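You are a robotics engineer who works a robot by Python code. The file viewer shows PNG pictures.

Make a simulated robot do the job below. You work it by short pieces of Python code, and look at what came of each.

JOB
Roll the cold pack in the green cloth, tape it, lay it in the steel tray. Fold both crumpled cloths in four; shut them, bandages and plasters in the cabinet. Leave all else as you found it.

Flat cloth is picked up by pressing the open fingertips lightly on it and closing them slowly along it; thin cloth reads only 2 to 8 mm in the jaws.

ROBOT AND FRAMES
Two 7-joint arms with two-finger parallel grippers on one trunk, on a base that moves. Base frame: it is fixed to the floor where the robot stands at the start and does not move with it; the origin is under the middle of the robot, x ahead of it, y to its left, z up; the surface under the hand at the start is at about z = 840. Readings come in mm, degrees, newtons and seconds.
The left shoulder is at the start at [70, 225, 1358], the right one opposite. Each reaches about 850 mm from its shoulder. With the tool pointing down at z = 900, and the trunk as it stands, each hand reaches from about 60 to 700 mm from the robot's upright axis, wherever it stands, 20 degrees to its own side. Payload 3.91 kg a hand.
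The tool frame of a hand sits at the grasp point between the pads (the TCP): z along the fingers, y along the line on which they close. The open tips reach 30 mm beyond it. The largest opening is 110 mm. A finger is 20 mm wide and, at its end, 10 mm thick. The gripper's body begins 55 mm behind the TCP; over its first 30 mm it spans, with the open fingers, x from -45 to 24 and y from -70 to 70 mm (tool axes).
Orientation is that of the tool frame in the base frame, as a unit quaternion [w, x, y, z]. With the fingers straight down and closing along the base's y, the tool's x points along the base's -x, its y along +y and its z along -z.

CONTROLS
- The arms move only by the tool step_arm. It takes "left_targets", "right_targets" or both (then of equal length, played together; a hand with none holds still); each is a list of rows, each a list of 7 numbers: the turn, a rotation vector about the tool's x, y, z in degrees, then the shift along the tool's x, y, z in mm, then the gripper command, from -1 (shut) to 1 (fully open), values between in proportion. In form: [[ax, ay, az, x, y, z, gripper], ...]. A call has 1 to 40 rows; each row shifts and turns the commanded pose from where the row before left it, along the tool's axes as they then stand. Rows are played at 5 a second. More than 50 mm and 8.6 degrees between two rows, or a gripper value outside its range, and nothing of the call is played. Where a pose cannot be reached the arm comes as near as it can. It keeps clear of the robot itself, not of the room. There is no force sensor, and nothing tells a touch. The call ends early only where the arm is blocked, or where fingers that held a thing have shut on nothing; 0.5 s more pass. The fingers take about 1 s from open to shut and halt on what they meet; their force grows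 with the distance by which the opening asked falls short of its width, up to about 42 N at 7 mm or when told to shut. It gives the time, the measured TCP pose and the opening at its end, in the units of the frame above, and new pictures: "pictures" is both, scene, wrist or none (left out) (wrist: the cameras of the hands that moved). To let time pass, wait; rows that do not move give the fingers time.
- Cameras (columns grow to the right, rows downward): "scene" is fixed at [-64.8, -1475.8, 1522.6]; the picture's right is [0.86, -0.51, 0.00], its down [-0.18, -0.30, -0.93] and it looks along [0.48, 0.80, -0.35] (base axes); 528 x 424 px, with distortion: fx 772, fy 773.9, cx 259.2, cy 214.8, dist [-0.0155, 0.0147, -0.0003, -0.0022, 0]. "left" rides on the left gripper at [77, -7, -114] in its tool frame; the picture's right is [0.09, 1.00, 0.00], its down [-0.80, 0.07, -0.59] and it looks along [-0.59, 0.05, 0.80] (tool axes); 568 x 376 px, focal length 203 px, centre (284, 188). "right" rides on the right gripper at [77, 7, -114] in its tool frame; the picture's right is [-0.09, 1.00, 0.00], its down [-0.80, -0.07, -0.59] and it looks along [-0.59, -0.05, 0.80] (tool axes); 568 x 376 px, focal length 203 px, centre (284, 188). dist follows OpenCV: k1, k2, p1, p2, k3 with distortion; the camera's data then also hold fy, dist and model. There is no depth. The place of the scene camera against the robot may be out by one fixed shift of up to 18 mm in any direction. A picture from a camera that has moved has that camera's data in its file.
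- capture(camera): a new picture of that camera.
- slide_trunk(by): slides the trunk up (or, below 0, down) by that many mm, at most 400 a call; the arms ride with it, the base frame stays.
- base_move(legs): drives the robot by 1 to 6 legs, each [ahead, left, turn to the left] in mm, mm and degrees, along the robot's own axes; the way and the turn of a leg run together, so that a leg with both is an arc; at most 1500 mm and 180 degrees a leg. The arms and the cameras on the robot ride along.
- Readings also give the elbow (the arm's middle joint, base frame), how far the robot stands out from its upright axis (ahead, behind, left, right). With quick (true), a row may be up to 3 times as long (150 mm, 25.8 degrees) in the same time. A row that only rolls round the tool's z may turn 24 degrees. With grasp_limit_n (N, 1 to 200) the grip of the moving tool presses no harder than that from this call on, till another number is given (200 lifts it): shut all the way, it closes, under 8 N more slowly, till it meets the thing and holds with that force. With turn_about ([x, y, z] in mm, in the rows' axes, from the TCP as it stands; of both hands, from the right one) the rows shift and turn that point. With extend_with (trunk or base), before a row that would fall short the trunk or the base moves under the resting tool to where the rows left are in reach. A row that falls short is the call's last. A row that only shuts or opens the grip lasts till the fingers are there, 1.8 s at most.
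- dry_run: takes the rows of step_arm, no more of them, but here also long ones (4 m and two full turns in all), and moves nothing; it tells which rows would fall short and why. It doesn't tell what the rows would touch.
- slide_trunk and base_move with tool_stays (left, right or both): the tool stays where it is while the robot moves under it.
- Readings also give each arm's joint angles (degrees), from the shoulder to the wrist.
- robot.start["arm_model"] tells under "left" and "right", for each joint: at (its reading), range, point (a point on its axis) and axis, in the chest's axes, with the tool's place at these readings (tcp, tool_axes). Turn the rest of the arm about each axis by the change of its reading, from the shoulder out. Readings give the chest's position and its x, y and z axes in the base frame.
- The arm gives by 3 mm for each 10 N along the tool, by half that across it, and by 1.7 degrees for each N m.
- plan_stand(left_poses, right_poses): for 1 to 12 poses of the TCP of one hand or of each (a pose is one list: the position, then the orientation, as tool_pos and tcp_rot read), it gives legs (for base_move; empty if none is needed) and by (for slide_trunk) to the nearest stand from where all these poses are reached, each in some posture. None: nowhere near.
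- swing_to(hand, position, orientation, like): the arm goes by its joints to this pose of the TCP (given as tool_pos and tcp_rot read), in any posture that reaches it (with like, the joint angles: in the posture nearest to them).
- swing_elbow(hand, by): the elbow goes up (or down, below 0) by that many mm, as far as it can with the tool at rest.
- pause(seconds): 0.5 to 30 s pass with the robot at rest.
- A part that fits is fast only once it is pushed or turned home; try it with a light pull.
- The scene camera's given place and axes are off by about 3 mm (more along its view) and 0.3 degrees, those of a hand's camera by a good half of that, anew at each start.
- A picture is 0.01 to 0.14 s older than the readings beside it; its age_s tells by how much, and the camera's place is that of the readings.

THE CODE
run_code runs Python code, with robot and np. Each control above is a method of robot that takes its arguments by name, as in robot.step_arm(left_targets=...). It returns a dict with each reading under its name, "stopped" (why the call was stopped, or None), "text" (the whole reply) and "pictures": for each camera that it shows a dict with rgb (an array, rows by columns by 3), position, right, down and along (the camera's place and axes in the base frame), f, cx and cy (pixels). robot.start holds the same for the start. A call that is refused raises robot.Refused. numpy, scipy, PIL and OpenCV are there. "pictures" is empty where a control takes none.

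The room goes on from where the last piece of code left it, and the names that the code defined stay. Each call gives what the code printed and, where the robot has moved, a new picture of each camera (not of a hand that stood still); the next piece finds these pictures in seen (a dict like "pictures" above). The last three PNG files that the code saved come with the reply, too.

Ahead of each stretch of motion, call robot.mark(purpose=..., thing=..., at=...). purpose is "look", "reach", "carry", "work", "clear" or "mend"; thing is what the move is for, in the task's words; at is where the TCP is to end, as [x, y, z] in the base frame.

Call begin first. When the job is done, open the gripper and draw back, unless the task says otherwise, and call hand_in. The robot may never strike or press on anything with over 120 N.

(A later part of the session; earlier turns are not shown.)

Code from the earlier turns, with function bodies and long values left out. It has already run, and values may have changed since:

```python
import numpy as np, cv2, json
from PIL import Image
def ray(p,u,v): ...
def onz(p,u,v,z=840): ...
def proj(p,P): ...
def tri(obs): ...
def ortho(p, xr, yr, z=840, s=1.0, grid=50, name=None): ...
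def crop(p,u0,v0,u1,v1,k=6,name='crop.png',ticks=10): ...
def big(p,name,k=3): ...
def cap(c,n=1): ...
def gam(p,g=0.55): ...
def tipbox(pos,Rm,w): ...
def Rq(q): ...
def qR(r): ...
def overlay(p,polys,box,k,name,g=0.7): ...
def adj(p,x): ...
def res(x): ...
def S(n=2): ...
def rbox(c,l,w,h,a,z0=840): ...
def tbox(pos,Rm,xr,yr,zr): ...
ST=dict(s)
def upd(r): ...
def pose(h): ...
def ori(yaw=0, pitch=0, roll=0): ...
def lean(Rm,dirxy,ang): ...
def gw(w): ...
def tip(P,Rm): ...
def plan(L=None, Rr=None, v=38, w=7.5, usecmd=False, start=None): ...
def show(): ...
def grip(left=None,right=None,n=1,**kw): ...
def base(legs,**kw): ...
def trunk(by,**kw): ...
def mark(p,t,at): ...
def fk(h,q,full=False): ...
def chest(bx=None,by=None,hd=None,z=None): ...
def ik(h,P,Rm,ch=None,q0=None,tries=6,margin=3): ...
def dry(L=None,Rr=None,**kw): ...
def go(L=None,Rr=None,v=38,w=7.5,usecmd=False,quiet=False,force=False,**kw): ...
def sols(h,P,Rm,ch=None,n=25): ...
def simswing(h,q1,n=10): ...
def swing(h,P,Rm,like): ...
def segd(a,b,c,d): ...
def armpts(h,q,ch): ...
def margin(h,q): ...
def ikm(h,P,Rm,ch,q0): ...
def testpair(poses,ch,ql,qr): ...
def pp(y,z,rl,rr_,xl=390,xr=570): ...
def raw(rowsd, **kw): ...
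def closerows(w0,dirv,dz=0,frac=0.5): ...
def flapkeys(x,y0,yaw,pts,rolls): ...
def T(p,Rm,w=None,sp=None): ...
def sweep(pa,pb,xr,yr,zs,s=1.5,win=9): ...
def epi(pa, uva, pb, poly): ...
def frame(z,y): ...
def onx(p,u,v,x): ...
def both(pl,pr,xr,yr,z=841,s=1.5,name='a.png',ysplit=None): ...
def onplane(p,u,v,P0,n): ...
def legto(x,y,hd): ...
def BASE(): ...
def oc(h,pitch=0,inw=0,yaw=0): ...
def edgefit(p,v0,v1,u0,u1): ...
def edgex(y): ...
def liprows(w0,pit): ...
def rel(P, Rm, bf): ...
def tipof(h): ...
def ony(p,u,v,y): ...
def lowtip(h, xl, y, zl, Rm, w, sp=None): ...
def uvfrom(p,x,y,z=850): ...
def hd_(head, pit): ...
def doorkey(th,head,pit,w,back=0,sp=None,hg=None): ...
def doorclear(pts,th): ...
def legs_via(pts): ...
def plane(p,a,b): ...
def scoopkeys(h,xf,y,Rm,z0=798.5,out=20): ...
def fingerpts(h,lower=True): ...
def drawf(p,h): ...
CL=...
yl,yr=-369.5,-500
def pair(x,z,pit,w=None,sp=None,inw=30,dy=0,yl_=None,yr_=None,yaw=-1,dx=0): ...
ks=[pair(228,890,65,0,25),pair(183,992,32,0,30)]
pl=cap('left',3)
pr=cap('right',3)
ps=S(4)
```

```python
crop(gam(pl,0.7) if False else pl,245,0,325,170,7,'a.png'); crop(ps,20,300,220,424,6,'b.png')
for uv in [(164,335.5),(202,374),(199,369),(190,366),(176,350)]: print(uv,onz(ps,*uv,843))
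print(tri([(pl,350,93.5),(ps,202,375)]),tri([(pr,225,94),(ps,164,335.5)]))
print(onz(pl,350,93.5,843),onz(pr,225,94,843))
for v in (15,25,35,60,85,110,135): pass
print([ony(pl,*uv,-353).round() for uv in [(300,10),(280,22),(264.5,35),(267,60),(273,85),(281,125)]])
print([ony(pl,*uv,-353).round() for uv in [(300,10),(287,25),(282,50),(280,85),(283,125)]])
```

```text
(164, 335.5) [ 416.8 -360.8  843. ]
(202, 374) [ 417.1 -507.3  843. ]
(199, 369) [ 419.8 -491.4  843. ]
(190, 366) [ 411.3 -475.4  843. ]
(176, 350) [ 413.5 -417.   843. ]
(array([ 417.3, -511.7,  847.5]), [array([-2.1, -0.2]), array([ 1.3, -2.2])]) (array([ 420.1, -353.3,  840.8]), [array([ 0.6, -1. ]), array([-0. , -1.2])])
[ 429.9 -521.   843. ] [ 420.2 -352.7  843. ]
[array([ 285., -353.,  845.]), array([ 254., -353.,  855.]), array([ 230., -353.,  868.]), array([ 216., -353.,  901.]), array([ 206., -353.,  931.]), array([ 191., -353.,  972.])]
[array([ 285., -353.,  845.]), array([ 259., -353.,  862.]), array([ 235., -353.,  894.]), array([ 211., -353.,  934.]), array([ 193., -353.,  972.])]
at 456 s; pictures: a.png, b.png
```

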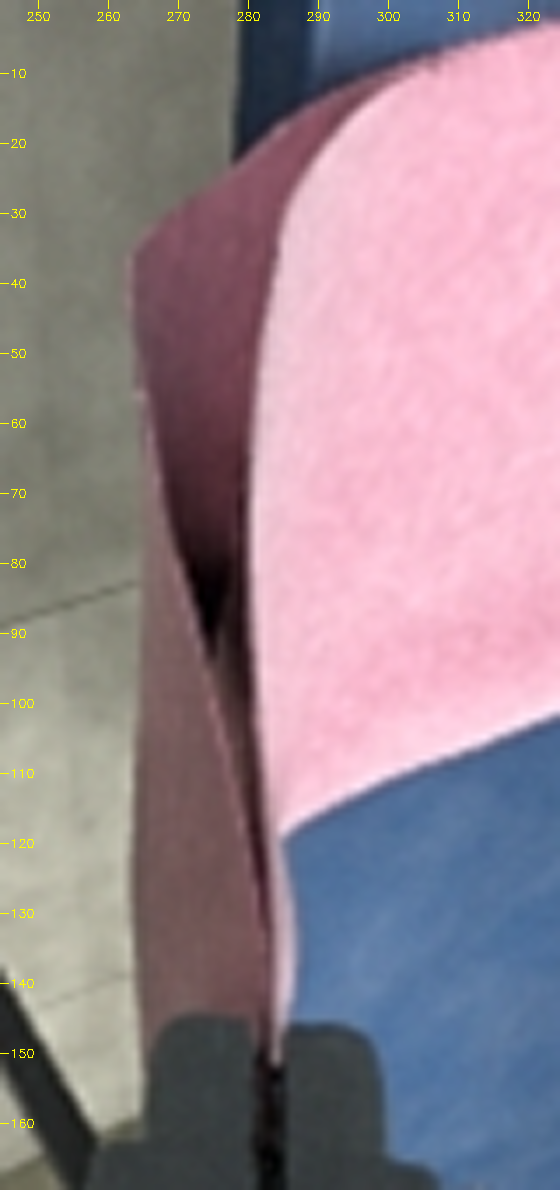

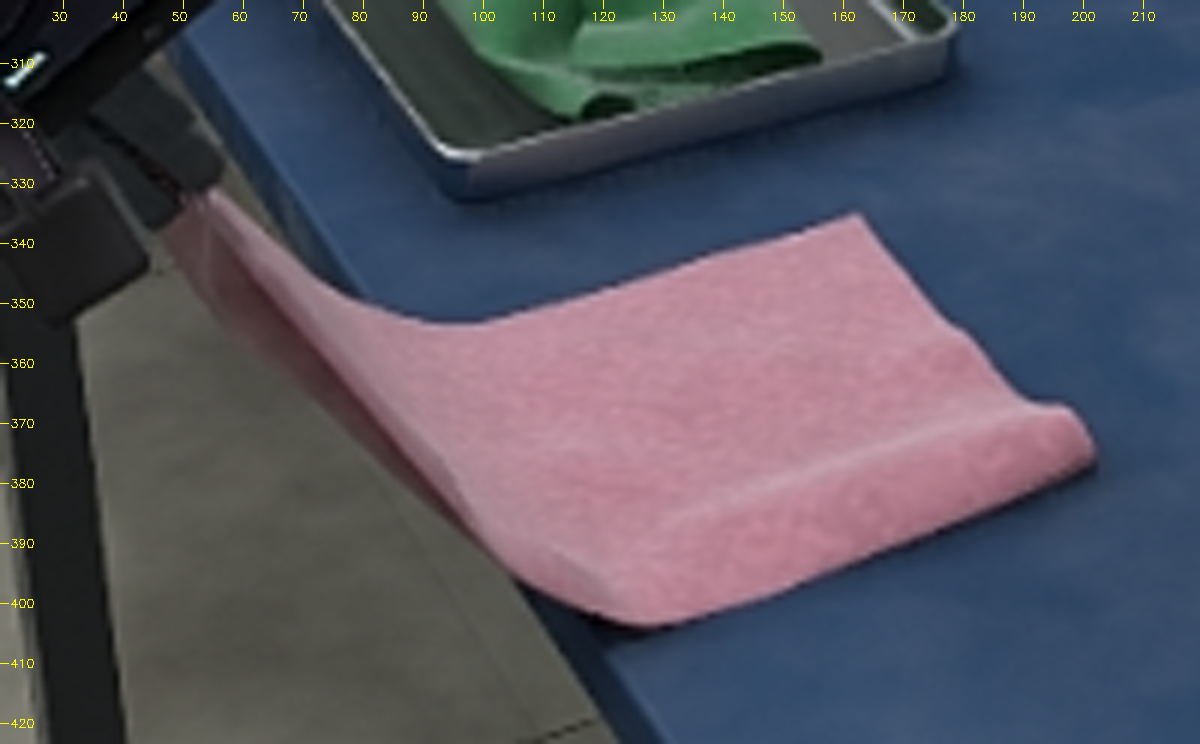

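```python
ks=[pair(177,1004,30,0,20),pair(240,990,15,0,28),pair(310,965,2,0,28),pair(356,918,-8,0,24),pair(372,885,-13,0,14)]
if dry(L=[k[0] for k in ks],Rr=[k[1] for k in ks],usecmd=True):
    mark('work','pink cloth',ks[-1][0][0])
    go(L=[k[0] for k in ks],Rr=[k[1] for k in ks],usecmd=True)
    pl=cap('left',3); pr=cap('right',3); ps=S(4)
    Image.fromarray(cv2.resize(pl['rgb'],None,fx=2.2,fy=2.2,interpolation=cv2.INTER_CUBIC)).save('a.png')
    Image.fromarray(cv2.resize(pr['rgb'],None,fx=2.2,fy=2.2,interpolation=cv2.INTER_CUBIC)).save('b.png')
    both(pl,pr,(200,480),(-570,-300),845,3.5,'c.png')
```

```text
14 rows: every row is in reach
left 14 rows; at [ 379.5 -353.   909.3] err [ 0.4  1.6 -1. ] ang 0.1 w 1.8
right 14 rows; at [ 377.6 -513.9  909.7] err [ 1.   1.2 -0.6] ang 0.4 w 2.1
at 460 s; pictures: scene, right, left, a.png, b.png, c.png
```

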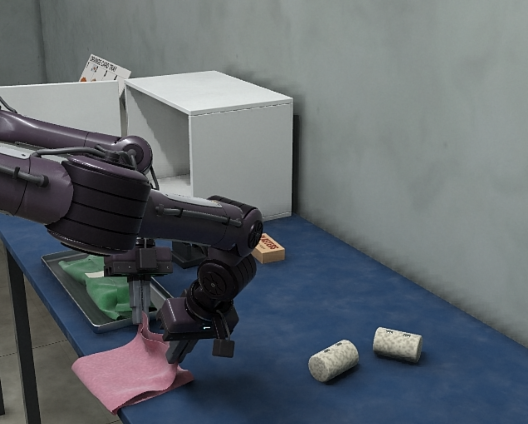

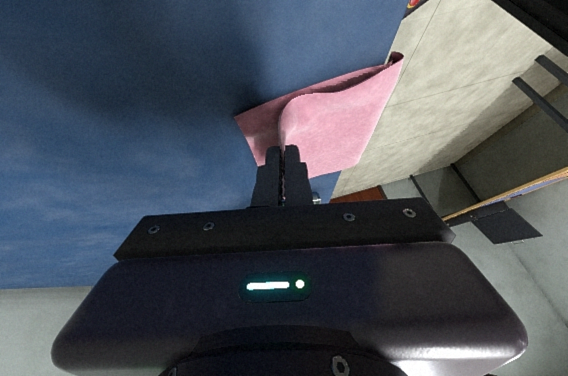

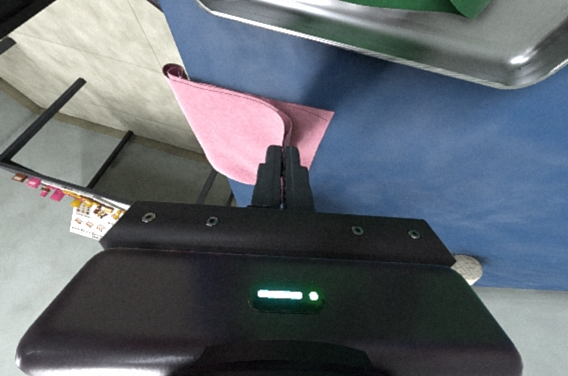

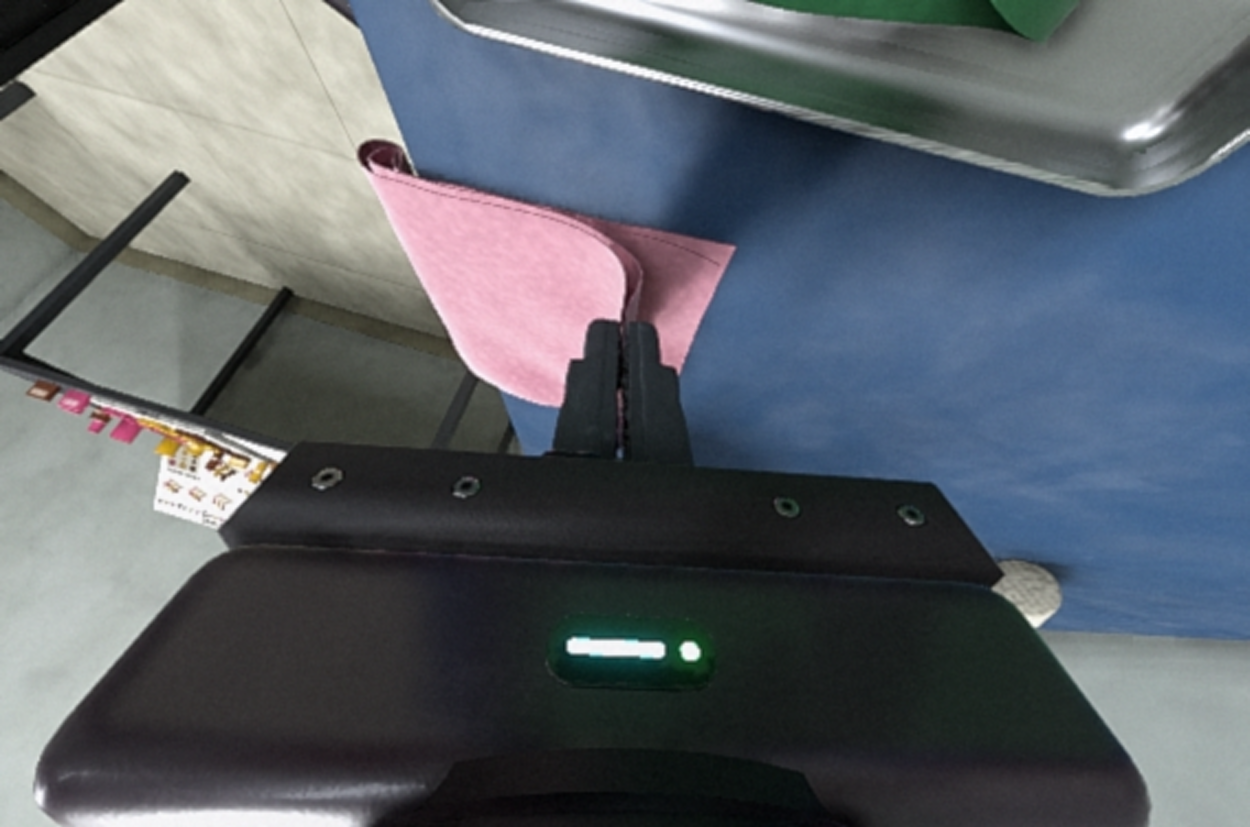

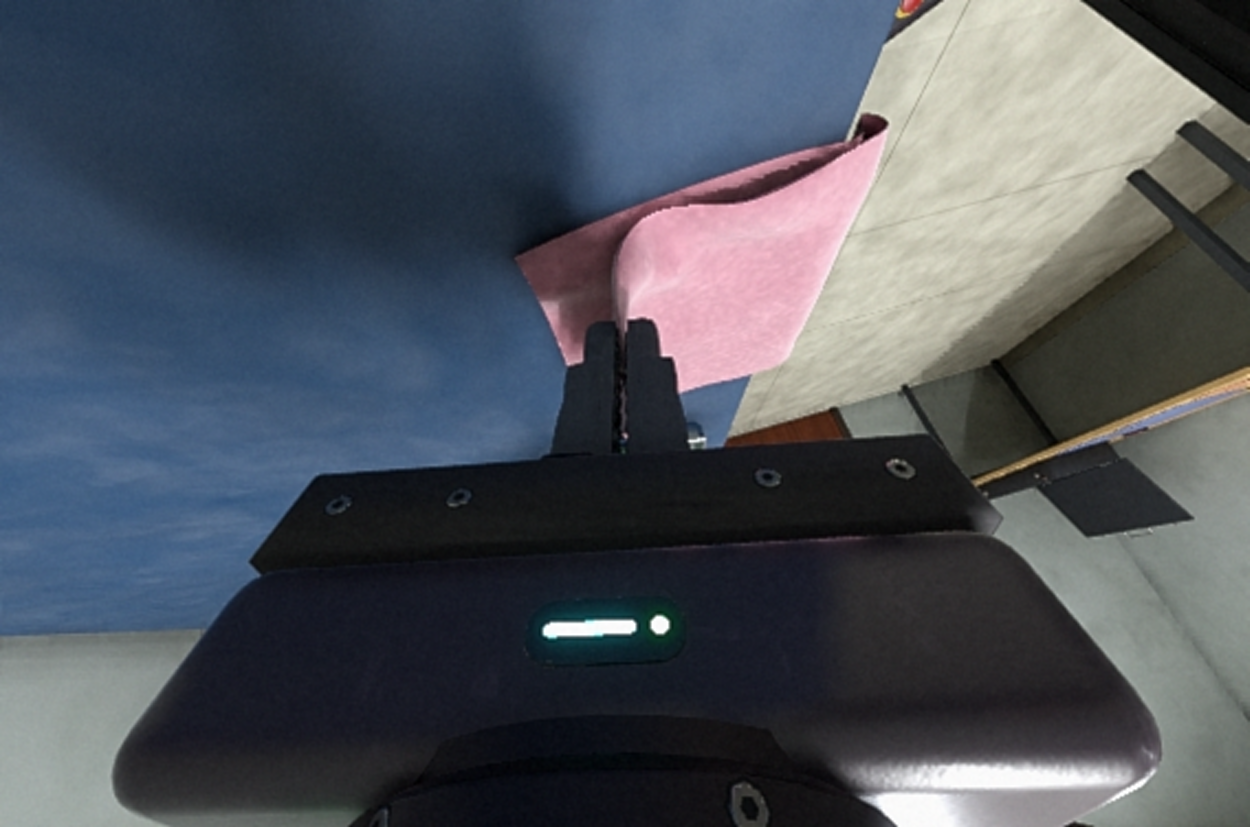

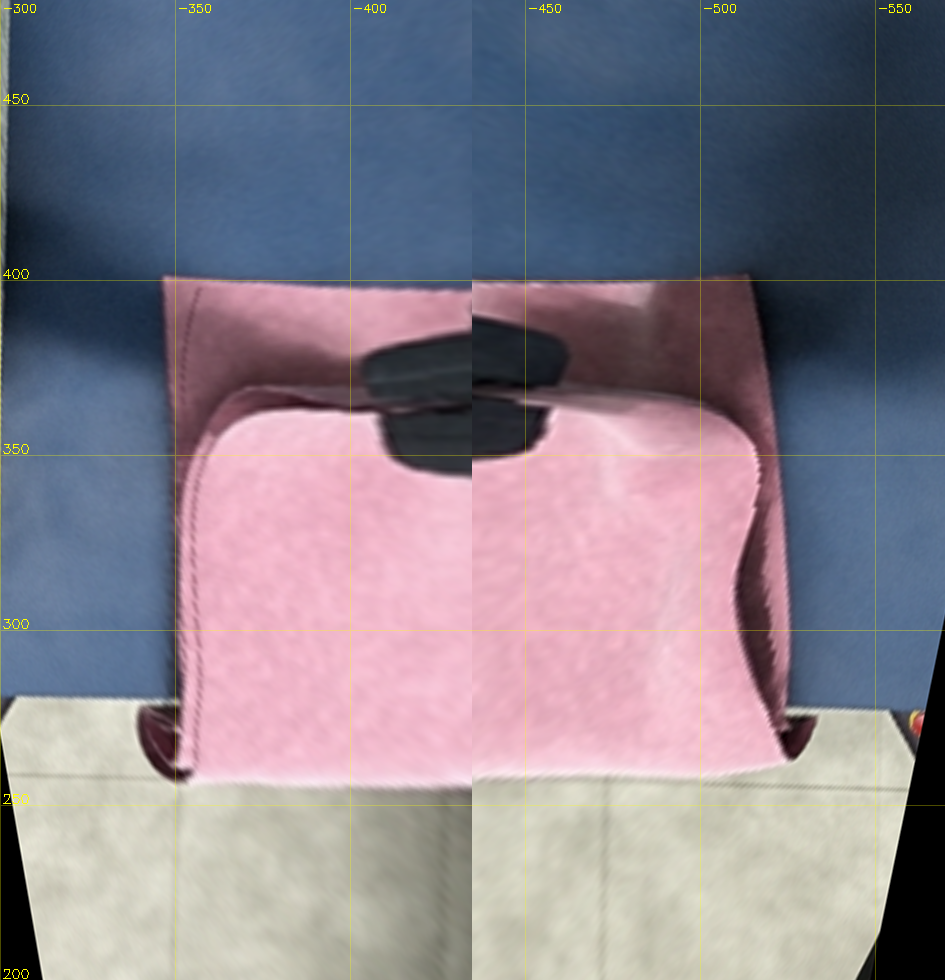

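```python
crop(pl,150,50,350,170,6,'a.png'); crop(pr,220,40,420,170,6,'b.png'); crop(ps,50,300,220,424,7,'c.png')
def prof(p,uvs,y):
    P=np.array([ony(p,*uv,y) for uv in uvs]); print(P[:,[0,2]].round(1).tolist(), 'len',np.linalg.norm(np.diff(P,axis=0),axis=1).cumsum().round(1))
prof(pl,[(230,90.5),(250,95.5),(266,102),(278,112),(283,124),(283,146)],-353)
prof(pl,[(230,90.5),(258,96.5),(276,104),(288,115),(291.5,125),(286,146)],-352)
prof(pr,[(340,91),(322,92),(302,94),(288,102),(280,118),(281,146)],-515)
print(tipof('left'),tipof('right'))
```

```text
[[314.7, 843.7], [332.0, 843.6], [346.5, 846.1], [358.8, 853.2], [365.8, 863.6], [371.3, 883.2]] len [17.3 32.1 46.2 58.8 79.2]
[[315.3, 844.7], [338.9, 843.5], [355.1, 846.5], [367.3, 854.5], [372.5, 863.3], [373.6, 883.3]] len [23.7 40.2 54.7 64.9 84.9]
[[313.8, 850.4], [327.5, 846.3], [343.2, 842.6], [356.2, 846.8], [366.5, 860.5], [372.4, 885.8]] len [14.2 30.4 44.1 61.2 87.2]
[ 373.4 -367.9  884. ] [ 372.1 -498.9  884.3]
at 460 s; pictures: a.png, b.png, c.png
```

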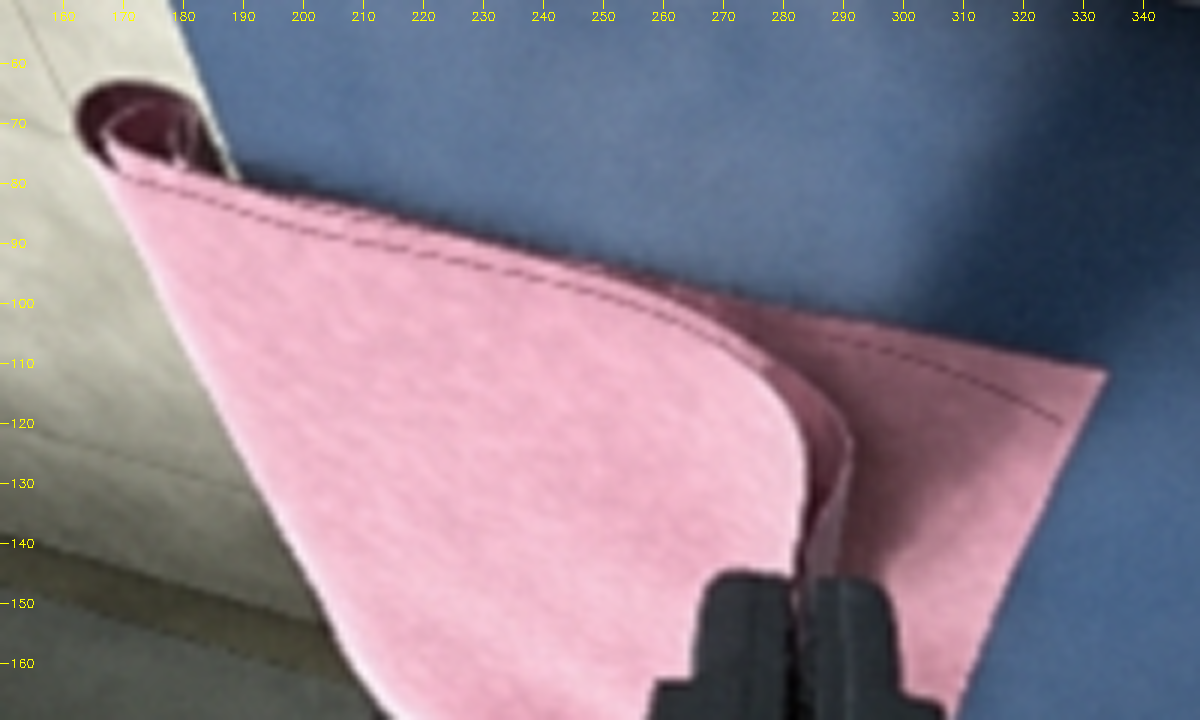

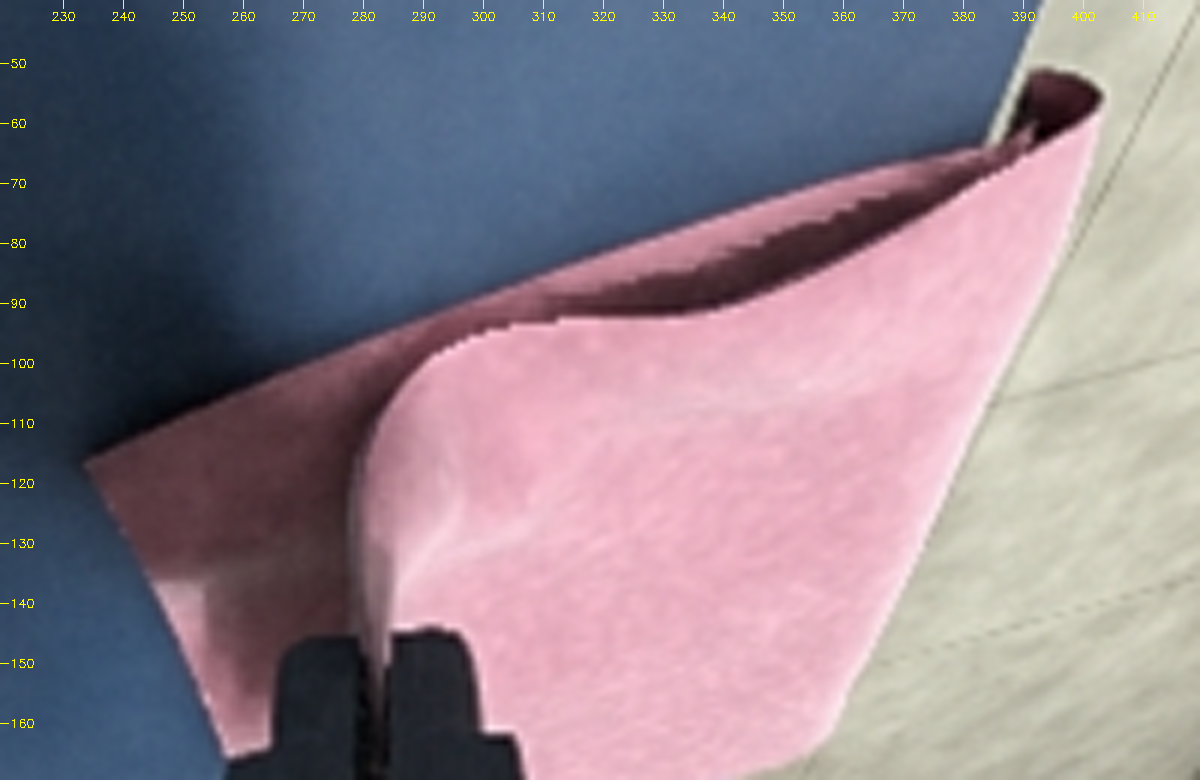

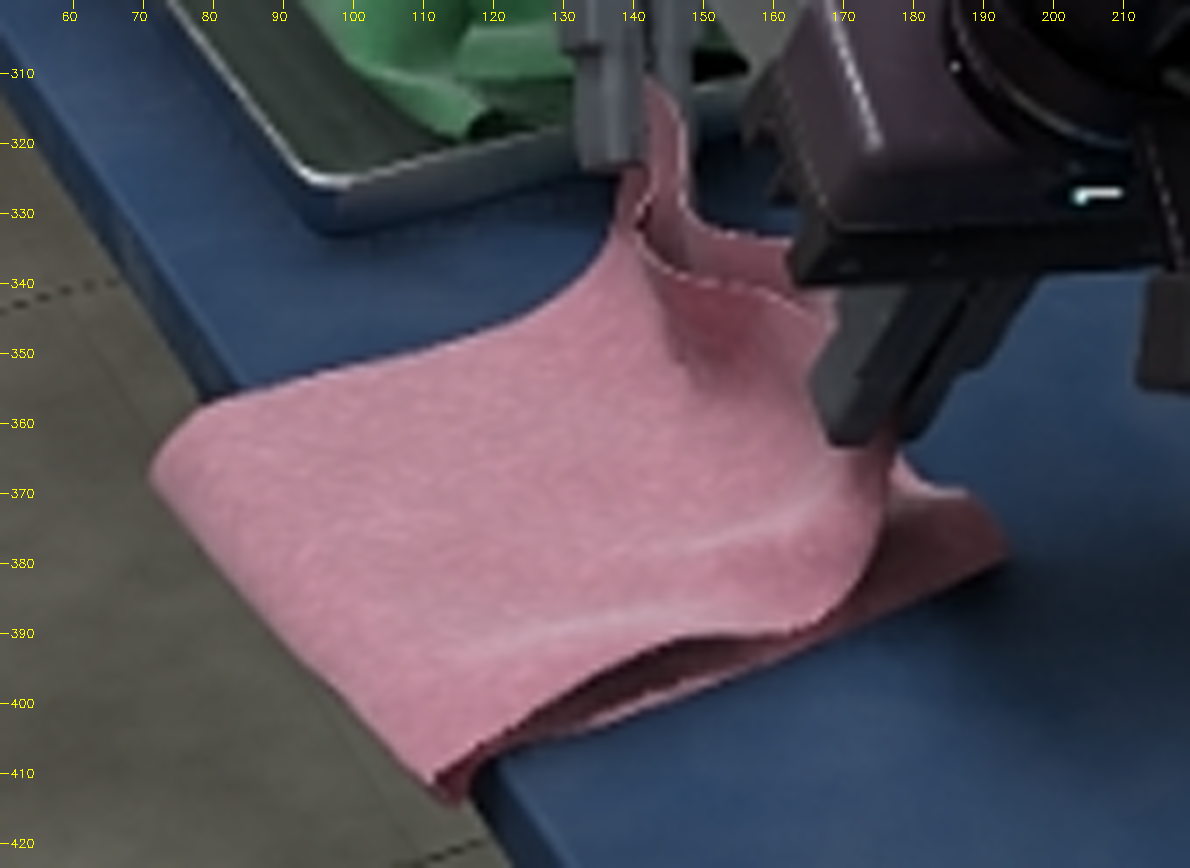

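```python
ks=[pair(386,862,-20,0,10),pair(386,862,-20,14),pair(392,864,-20,20,8),pair(412,872,-18,22,14),pair(415,915,-5,26,25)]
if dry(L=[k[0] for k in ks],Rr=[k[1] for k in ks],usecmd=True):
    mark('work','pink cloth',ks[0][0][0])
    go(L=[ks[0][0]],Rr=[ks[0][1]],usecmd=True)
    mark('clear','pink cloth',ks[-1][0][0])
    grip(left=14,right=14)
    go(L=[k[0] for k in ks[2:]],Rr=[k[1] for k in ks[2:]],usecmd=True)
    pl=cap('left',3); pr=cap('right',3); ps=S(4)
    crop(ps,50,300,230,424,7,'a.png')
    both(pl,pr,(200,480),(-570,-300),845,3.5,'c.png')
```

```text
10 rows: every row is in reach
left 5 rows; at [ 398.4 -353.2  885. ] err [ 2.3  1.5 -1.4] ang 0.2 w 1.8
right 5 rows; at [ 397.  -514.6  885. ] err [ 3.4  0.6 -1.4] ang 0.2 w 2.4
grip 13.6 14.3 None
left 6 rows; at [ 418.8 -352.3  940.1] err [ 0.3  2.2 -0.8] ang 0.2 w 24.8
right 6 rows; at [ 416.6 -513.7  940.1] err [ 0.6  1.3 -0.8] ang 0.4 w 24.1
at 465 s; pictures: scene, right, left, a.png, c.png
```

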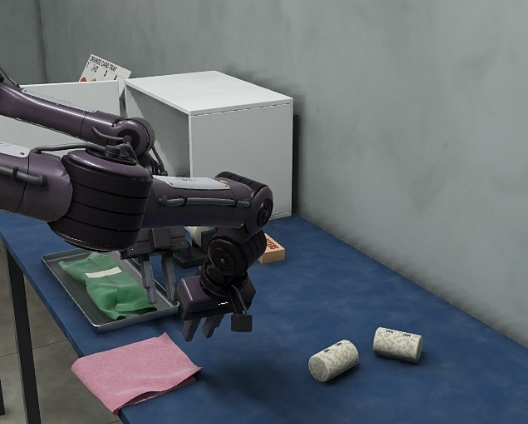

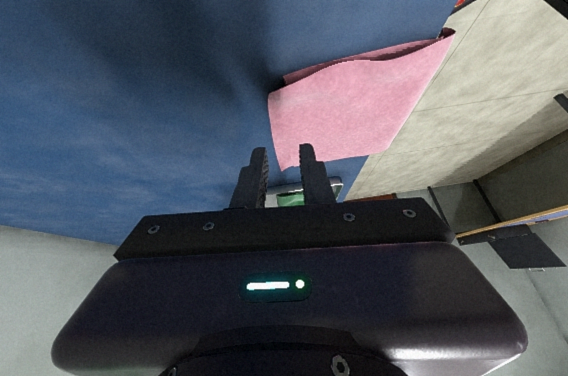

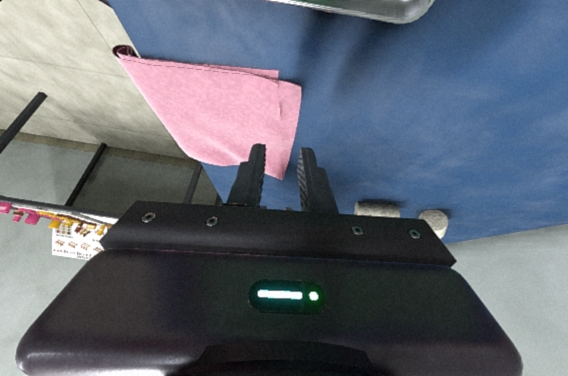

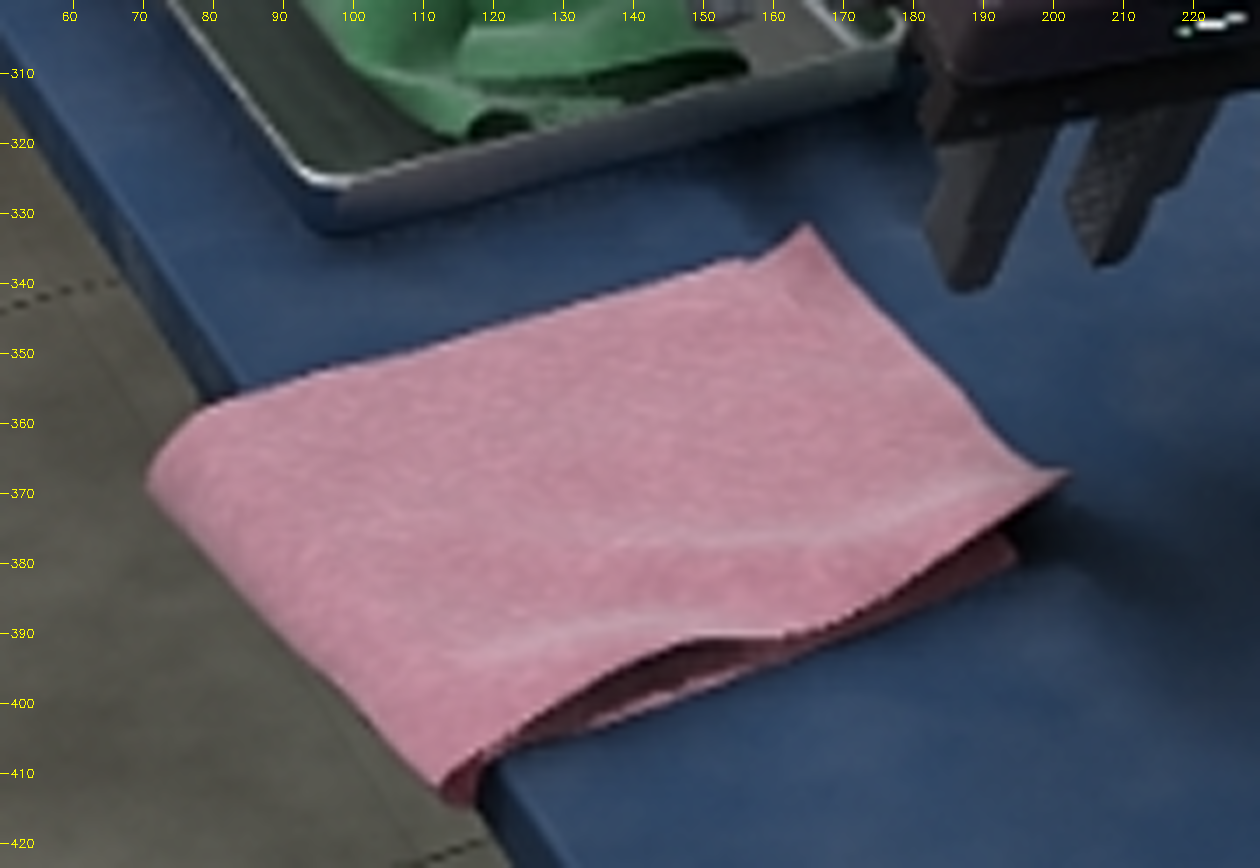

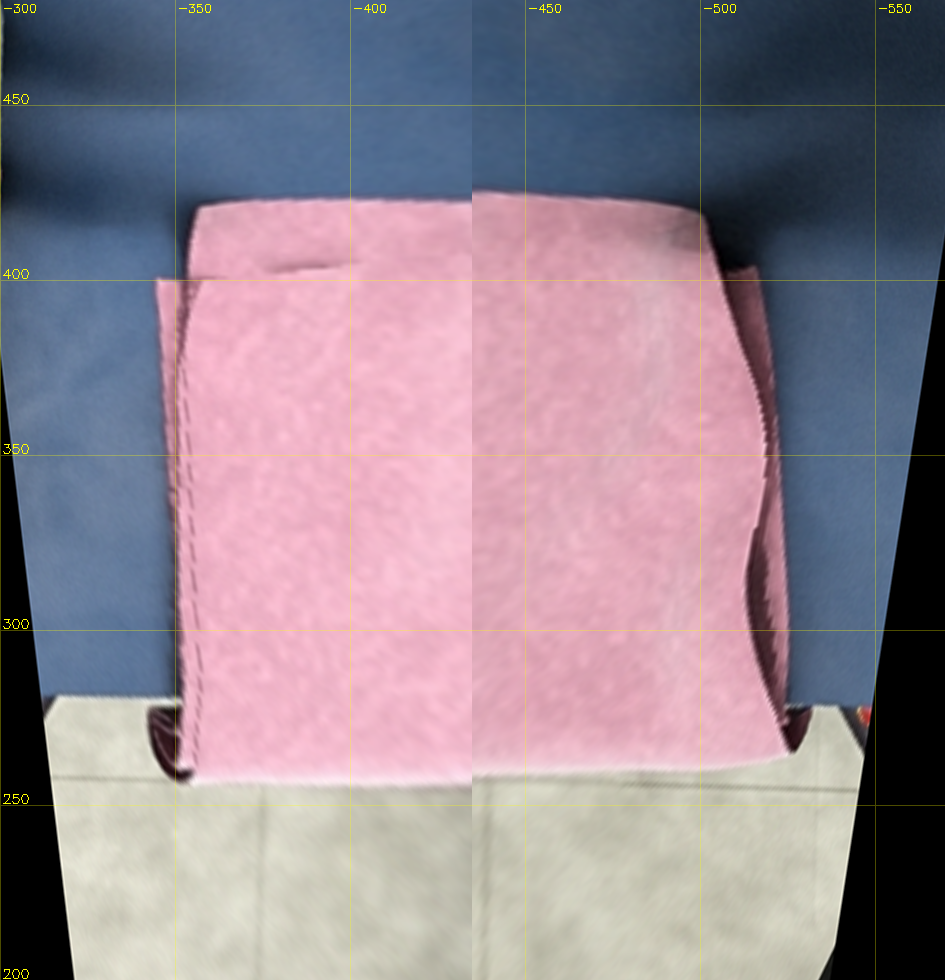

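```python
yl,yr=-376,-496
for inw in (12,15):
    ks=[pair(310,940,35,50,None,inw=22,dy=5),pair(228,893,70,75,None,inw=inw,dy=8),pair(220,846,80,80,None,inw=inw,dy=8)]
    RL=oc('left',80,inw,-1); RR=oc('right',80,inw,-1)
    kL=[k[0] for k in ks]+scoopkeys('left',274,yl,RL,805,5)[:3]; kR=[k[1] for k in ks]+scoopkeys('right',272,yr,RR,805,5)[:3]
    dry(L=kL,Rr=kR,usecmd=True)
show()
```

```text
18 rows: every row is in reach
18 rows: every row is in reach
left [ 418.8 -352.3  940.1] z [-0.09, -0.5, -0.86] y [1.0, -0.02, -0.09] w 24.8 q [70.0, 25.0, -90.0, 58.0, -61.0, 17.0, 34.0] el [191.0, -93.0, 1263.0]
right [ 416.6 -513.7  940.1] z [-0.07, 0.5, -0.86] y [-1.0, 0.02, 0.09] w 24.1 q [71.0, 25.0, -92.0, 57.0, -61.0, 19.0, 34.0] el [178.0, -758.0, 1267.0]
base [-149.4, -418.9, -1.2] chest [-142.8, -419.1, 1358.1] t 465.3
at 465 s; pictures: scene
```

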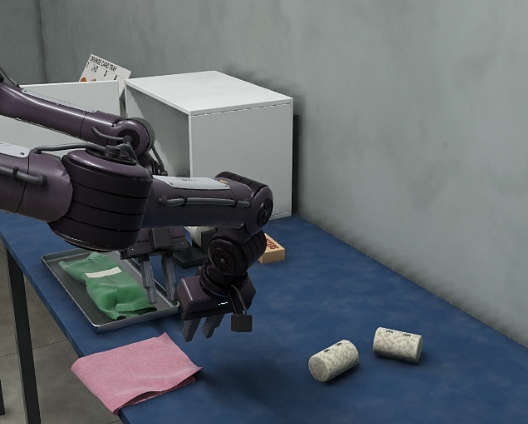

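```python
inw=9; RL=oc('left',80,inw,-1); RR=oc('right',80,inw,-1)
ks=[pair(310,940,35,50,None,inw=20,dy=5),pair(226,893,70,75,None,inw=inw,dy=6),pair(218,850,80,84,None,inw=inw,dy=6)]
kL=[k[0] for k in ks]; kR=[k[1] for k in ks]
if dry(L=kL+scoopkeys('left',274,yl,RL,805,5)[:3],Rr=kR+scoopkeys('right',272,yr,RR,805,5)[:3],usecmd=True):
    mark('reach','folded pink cloth',kL[-1][0])
    go(L=kL,Rr=kR,usecmd=True); show()
    pl=cap('left',3); pr=cap('right',3)
    crop(pl,225,110,335,215,9,'a.png'); crop(pr,235,110,345,215,9,'b.png')
```

```text
18 rows: every row is in reach
left 13 rows; at [ 190.2 -362.4  854.6] err [ 0.3  2.4 -0.5] ang 0.2 w 83.6
right 13 rows; at [ 187.5 -505.4  855. ] err [-0.2  0.8 -0.1] ang 0.3 w 84.3
left [ 190.2 -362.4  854.6] z [0.97, -0.17, -0.17] y [0.17, -0.0, 0.98] w 83.6 q [8.0, 24.0, -100.0, 77.0, 82.0, -11.0, -50.0] el [-38.1, -95.0, 1078.0]
right [ 187.5 -505.4  855. ] z [0.97, 0.14, -0.18] y [-0.18, 0.0, -0.98] w 84.3 q [10.0, 26.0, -104.0, 78.0, 84.0, -13.0, -49.0] el [-44.0, -760.0, 1084.0]
base [-149.5, -418.9, -1.2] chest [-147.9, -419.1, 1358.5] t 469.0
at 469 s; pictures: scene, right, left, a.png, b.png
```

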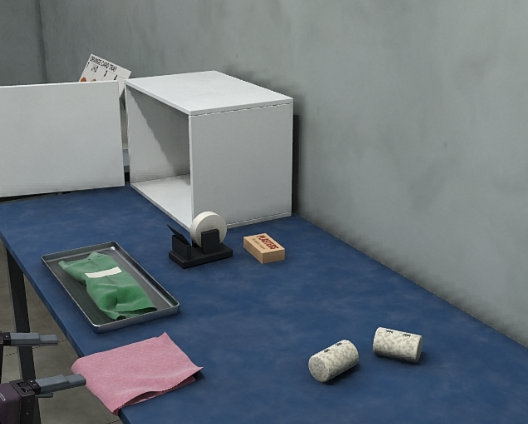

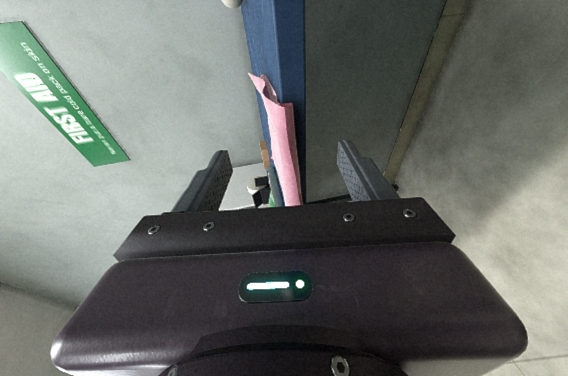

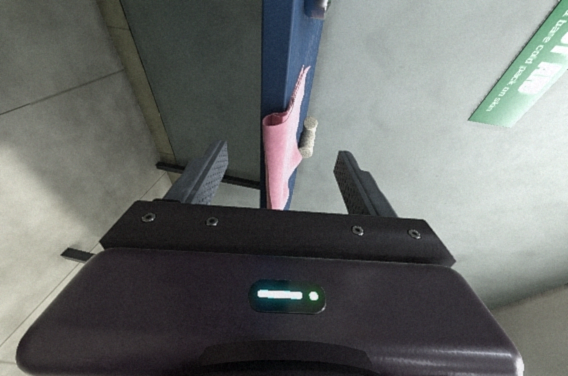

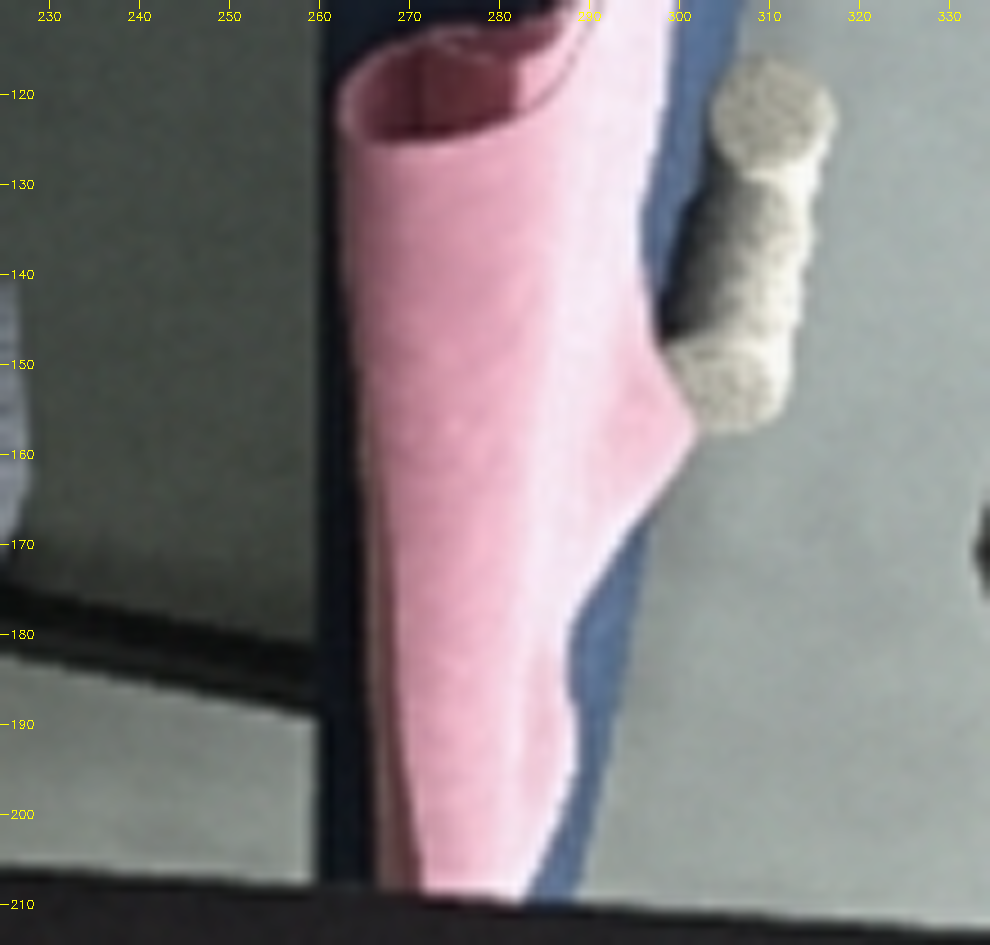

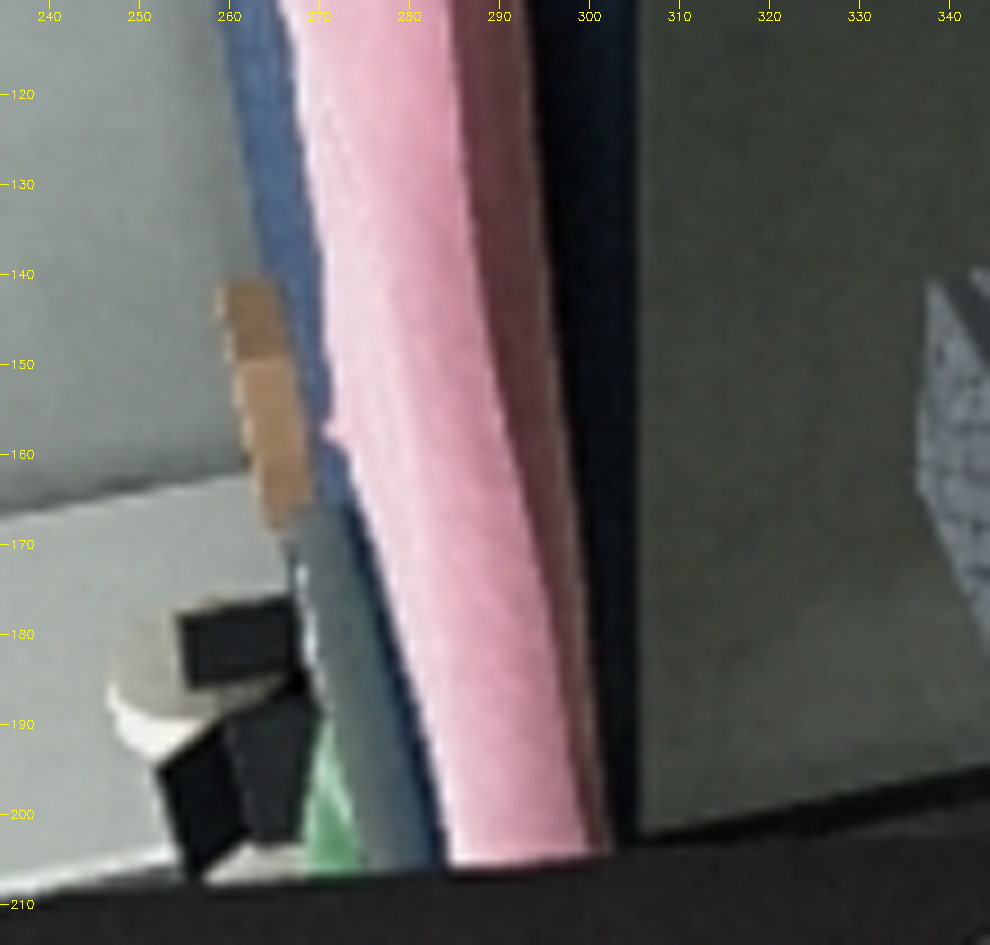

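```python
crop(pl,245,60,325,140,12,'a.png'); crop(pr,240,60,320,140,12,'b.png')
print('L loop',[ony(pl,*uv,-351).round(1)[[0,2]].tolist() for uv in [(262,122),(266,125.5),(275,125.5),(285,121),(275,112.5),(267,115)]])
print('R loop',[ony(pr,*uv,-523).round(1)[[0,2]].tolist() for uv in [(292,103),(283,103),(272,100),(264,92)]])
print('low edge',onz(pl,260.5,105,817),onz(pl,259.5,190,817),onz(pr,305,100,817),onz(pr,305,190,817))
print([proj(pl,[274,y,z]).round(1) for y in(-330,) for z in (817,840)],[proj(pr,[272,y,z]).round(1) for y in(-545,) for z in (817,840)])
```

```text
L loop [[239.0, 825.9], [234.7, 830.3], [237.1, 837.1], [247.1, 843.5], [258.7, 832.3], [251.8, 826.8]]
R loop [[266.4, 832.6], [269.7, 840.3], [280.9, 848.8], [305.6, 853.5]]
low edge [ 266.4 -350.2  817. ] [ 262.2 -459.3  817. ] [ 279.5 -518.4  817. ] [ 287.9 -386.3  817. ]
[array([262.9,  78.3]), array([289.1,  82.5])] [array([306.8,  71.7]), array([280.4,  75.8])]
at 469 s; pictures: a.png, b.png
```

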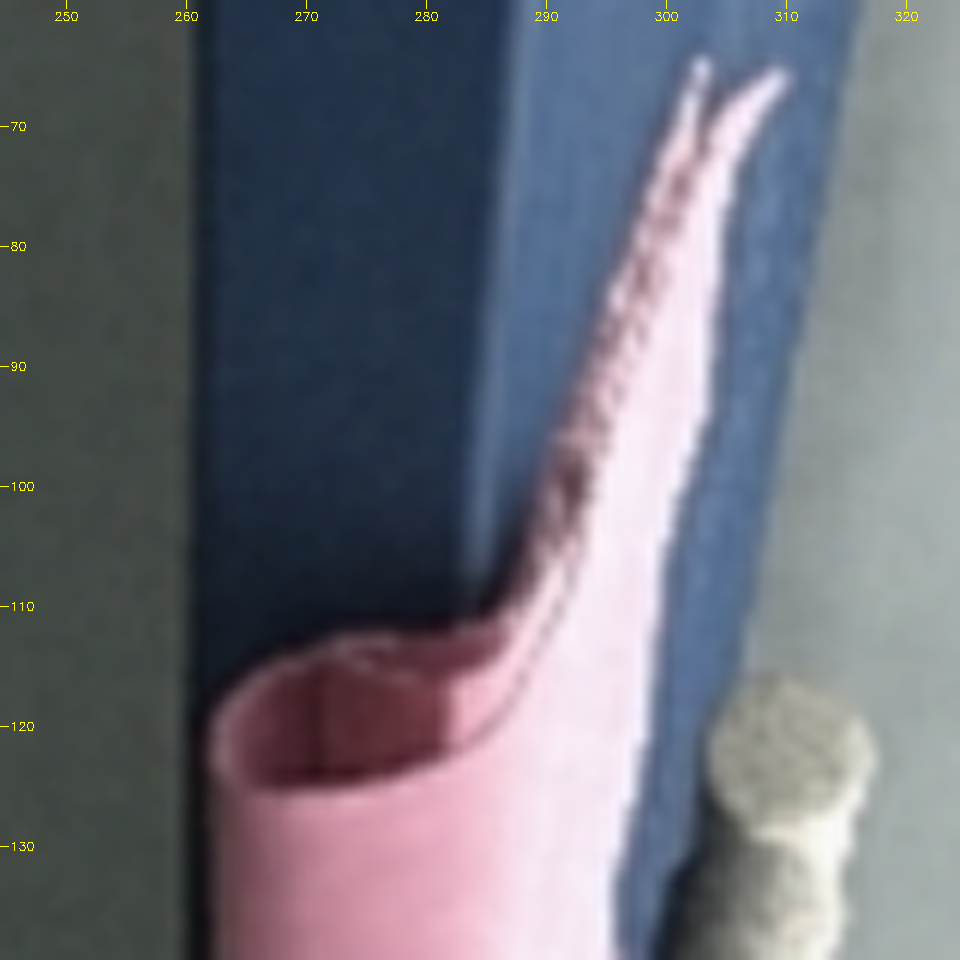

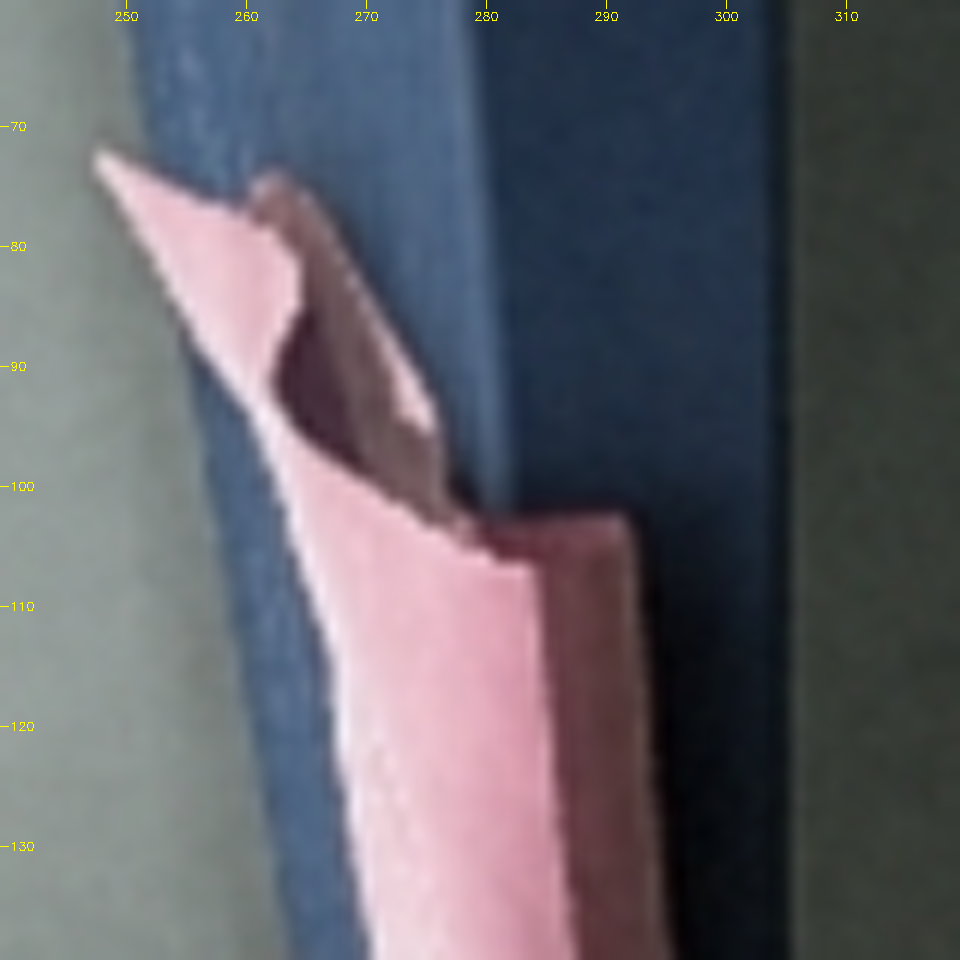

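```python
yl,yr=-379,-498
kL=[lowtip('left',250,yl,810,RL,84,22),lowtip('left',271.5,yl,812,RL,84,14)]; kR=[lowtip('right',248,yr,810,RR,84,22),lowtip('right',269.5,yr,812,RR,84,14)]
mark('reach','folded pink cloth',kL[-1][0])
go(L=kL,Rr=kR,usecmd=True)
L2=[(np.array([dx,0,0.]),w) for dx,w in [(-2,76),(-2,68),(-2,60),(-1,52),(0,44),(0,38),(0,38),(0,38)]]
raw({'left':L2,'right':L2})
pl=cap('left',2); pr=cap('right',2); ps=S(3)
crop(drawf(pl,'left'),215,80,345,215,8,'a.png'); crop(drawf(pr,'right'),225,80,355,215,8,'b.png'); crop(ps,40,320,170,424,9,'c.png')
print(fingerpts('left')[3:5].round(),fingerpts('right')[3:5].round())
```

```text
left 5 rows; at [ 250.3 -371.8  858.6] err [0.6 2.1 0.1] ang 0.2 w 83.6
right 5 rows; at [ 247.7 -502.1  858. ] err [ 0.2  0.2 -0.5] ang 0.3 w 84.3
None [('left', array([ 242.9, -371.7,  858.1]), 37.8), ('right', array([ 241. , -502.3,  857.7]), 38.1)]
[[ 270. -367.  834.]
 [ 267. -387.  835.]] [[ 268. -508.  834.]
 [ 266. -488.  834.]]
at 473 s; pictures: scene, right, left, a.png, b.png, c.png
```

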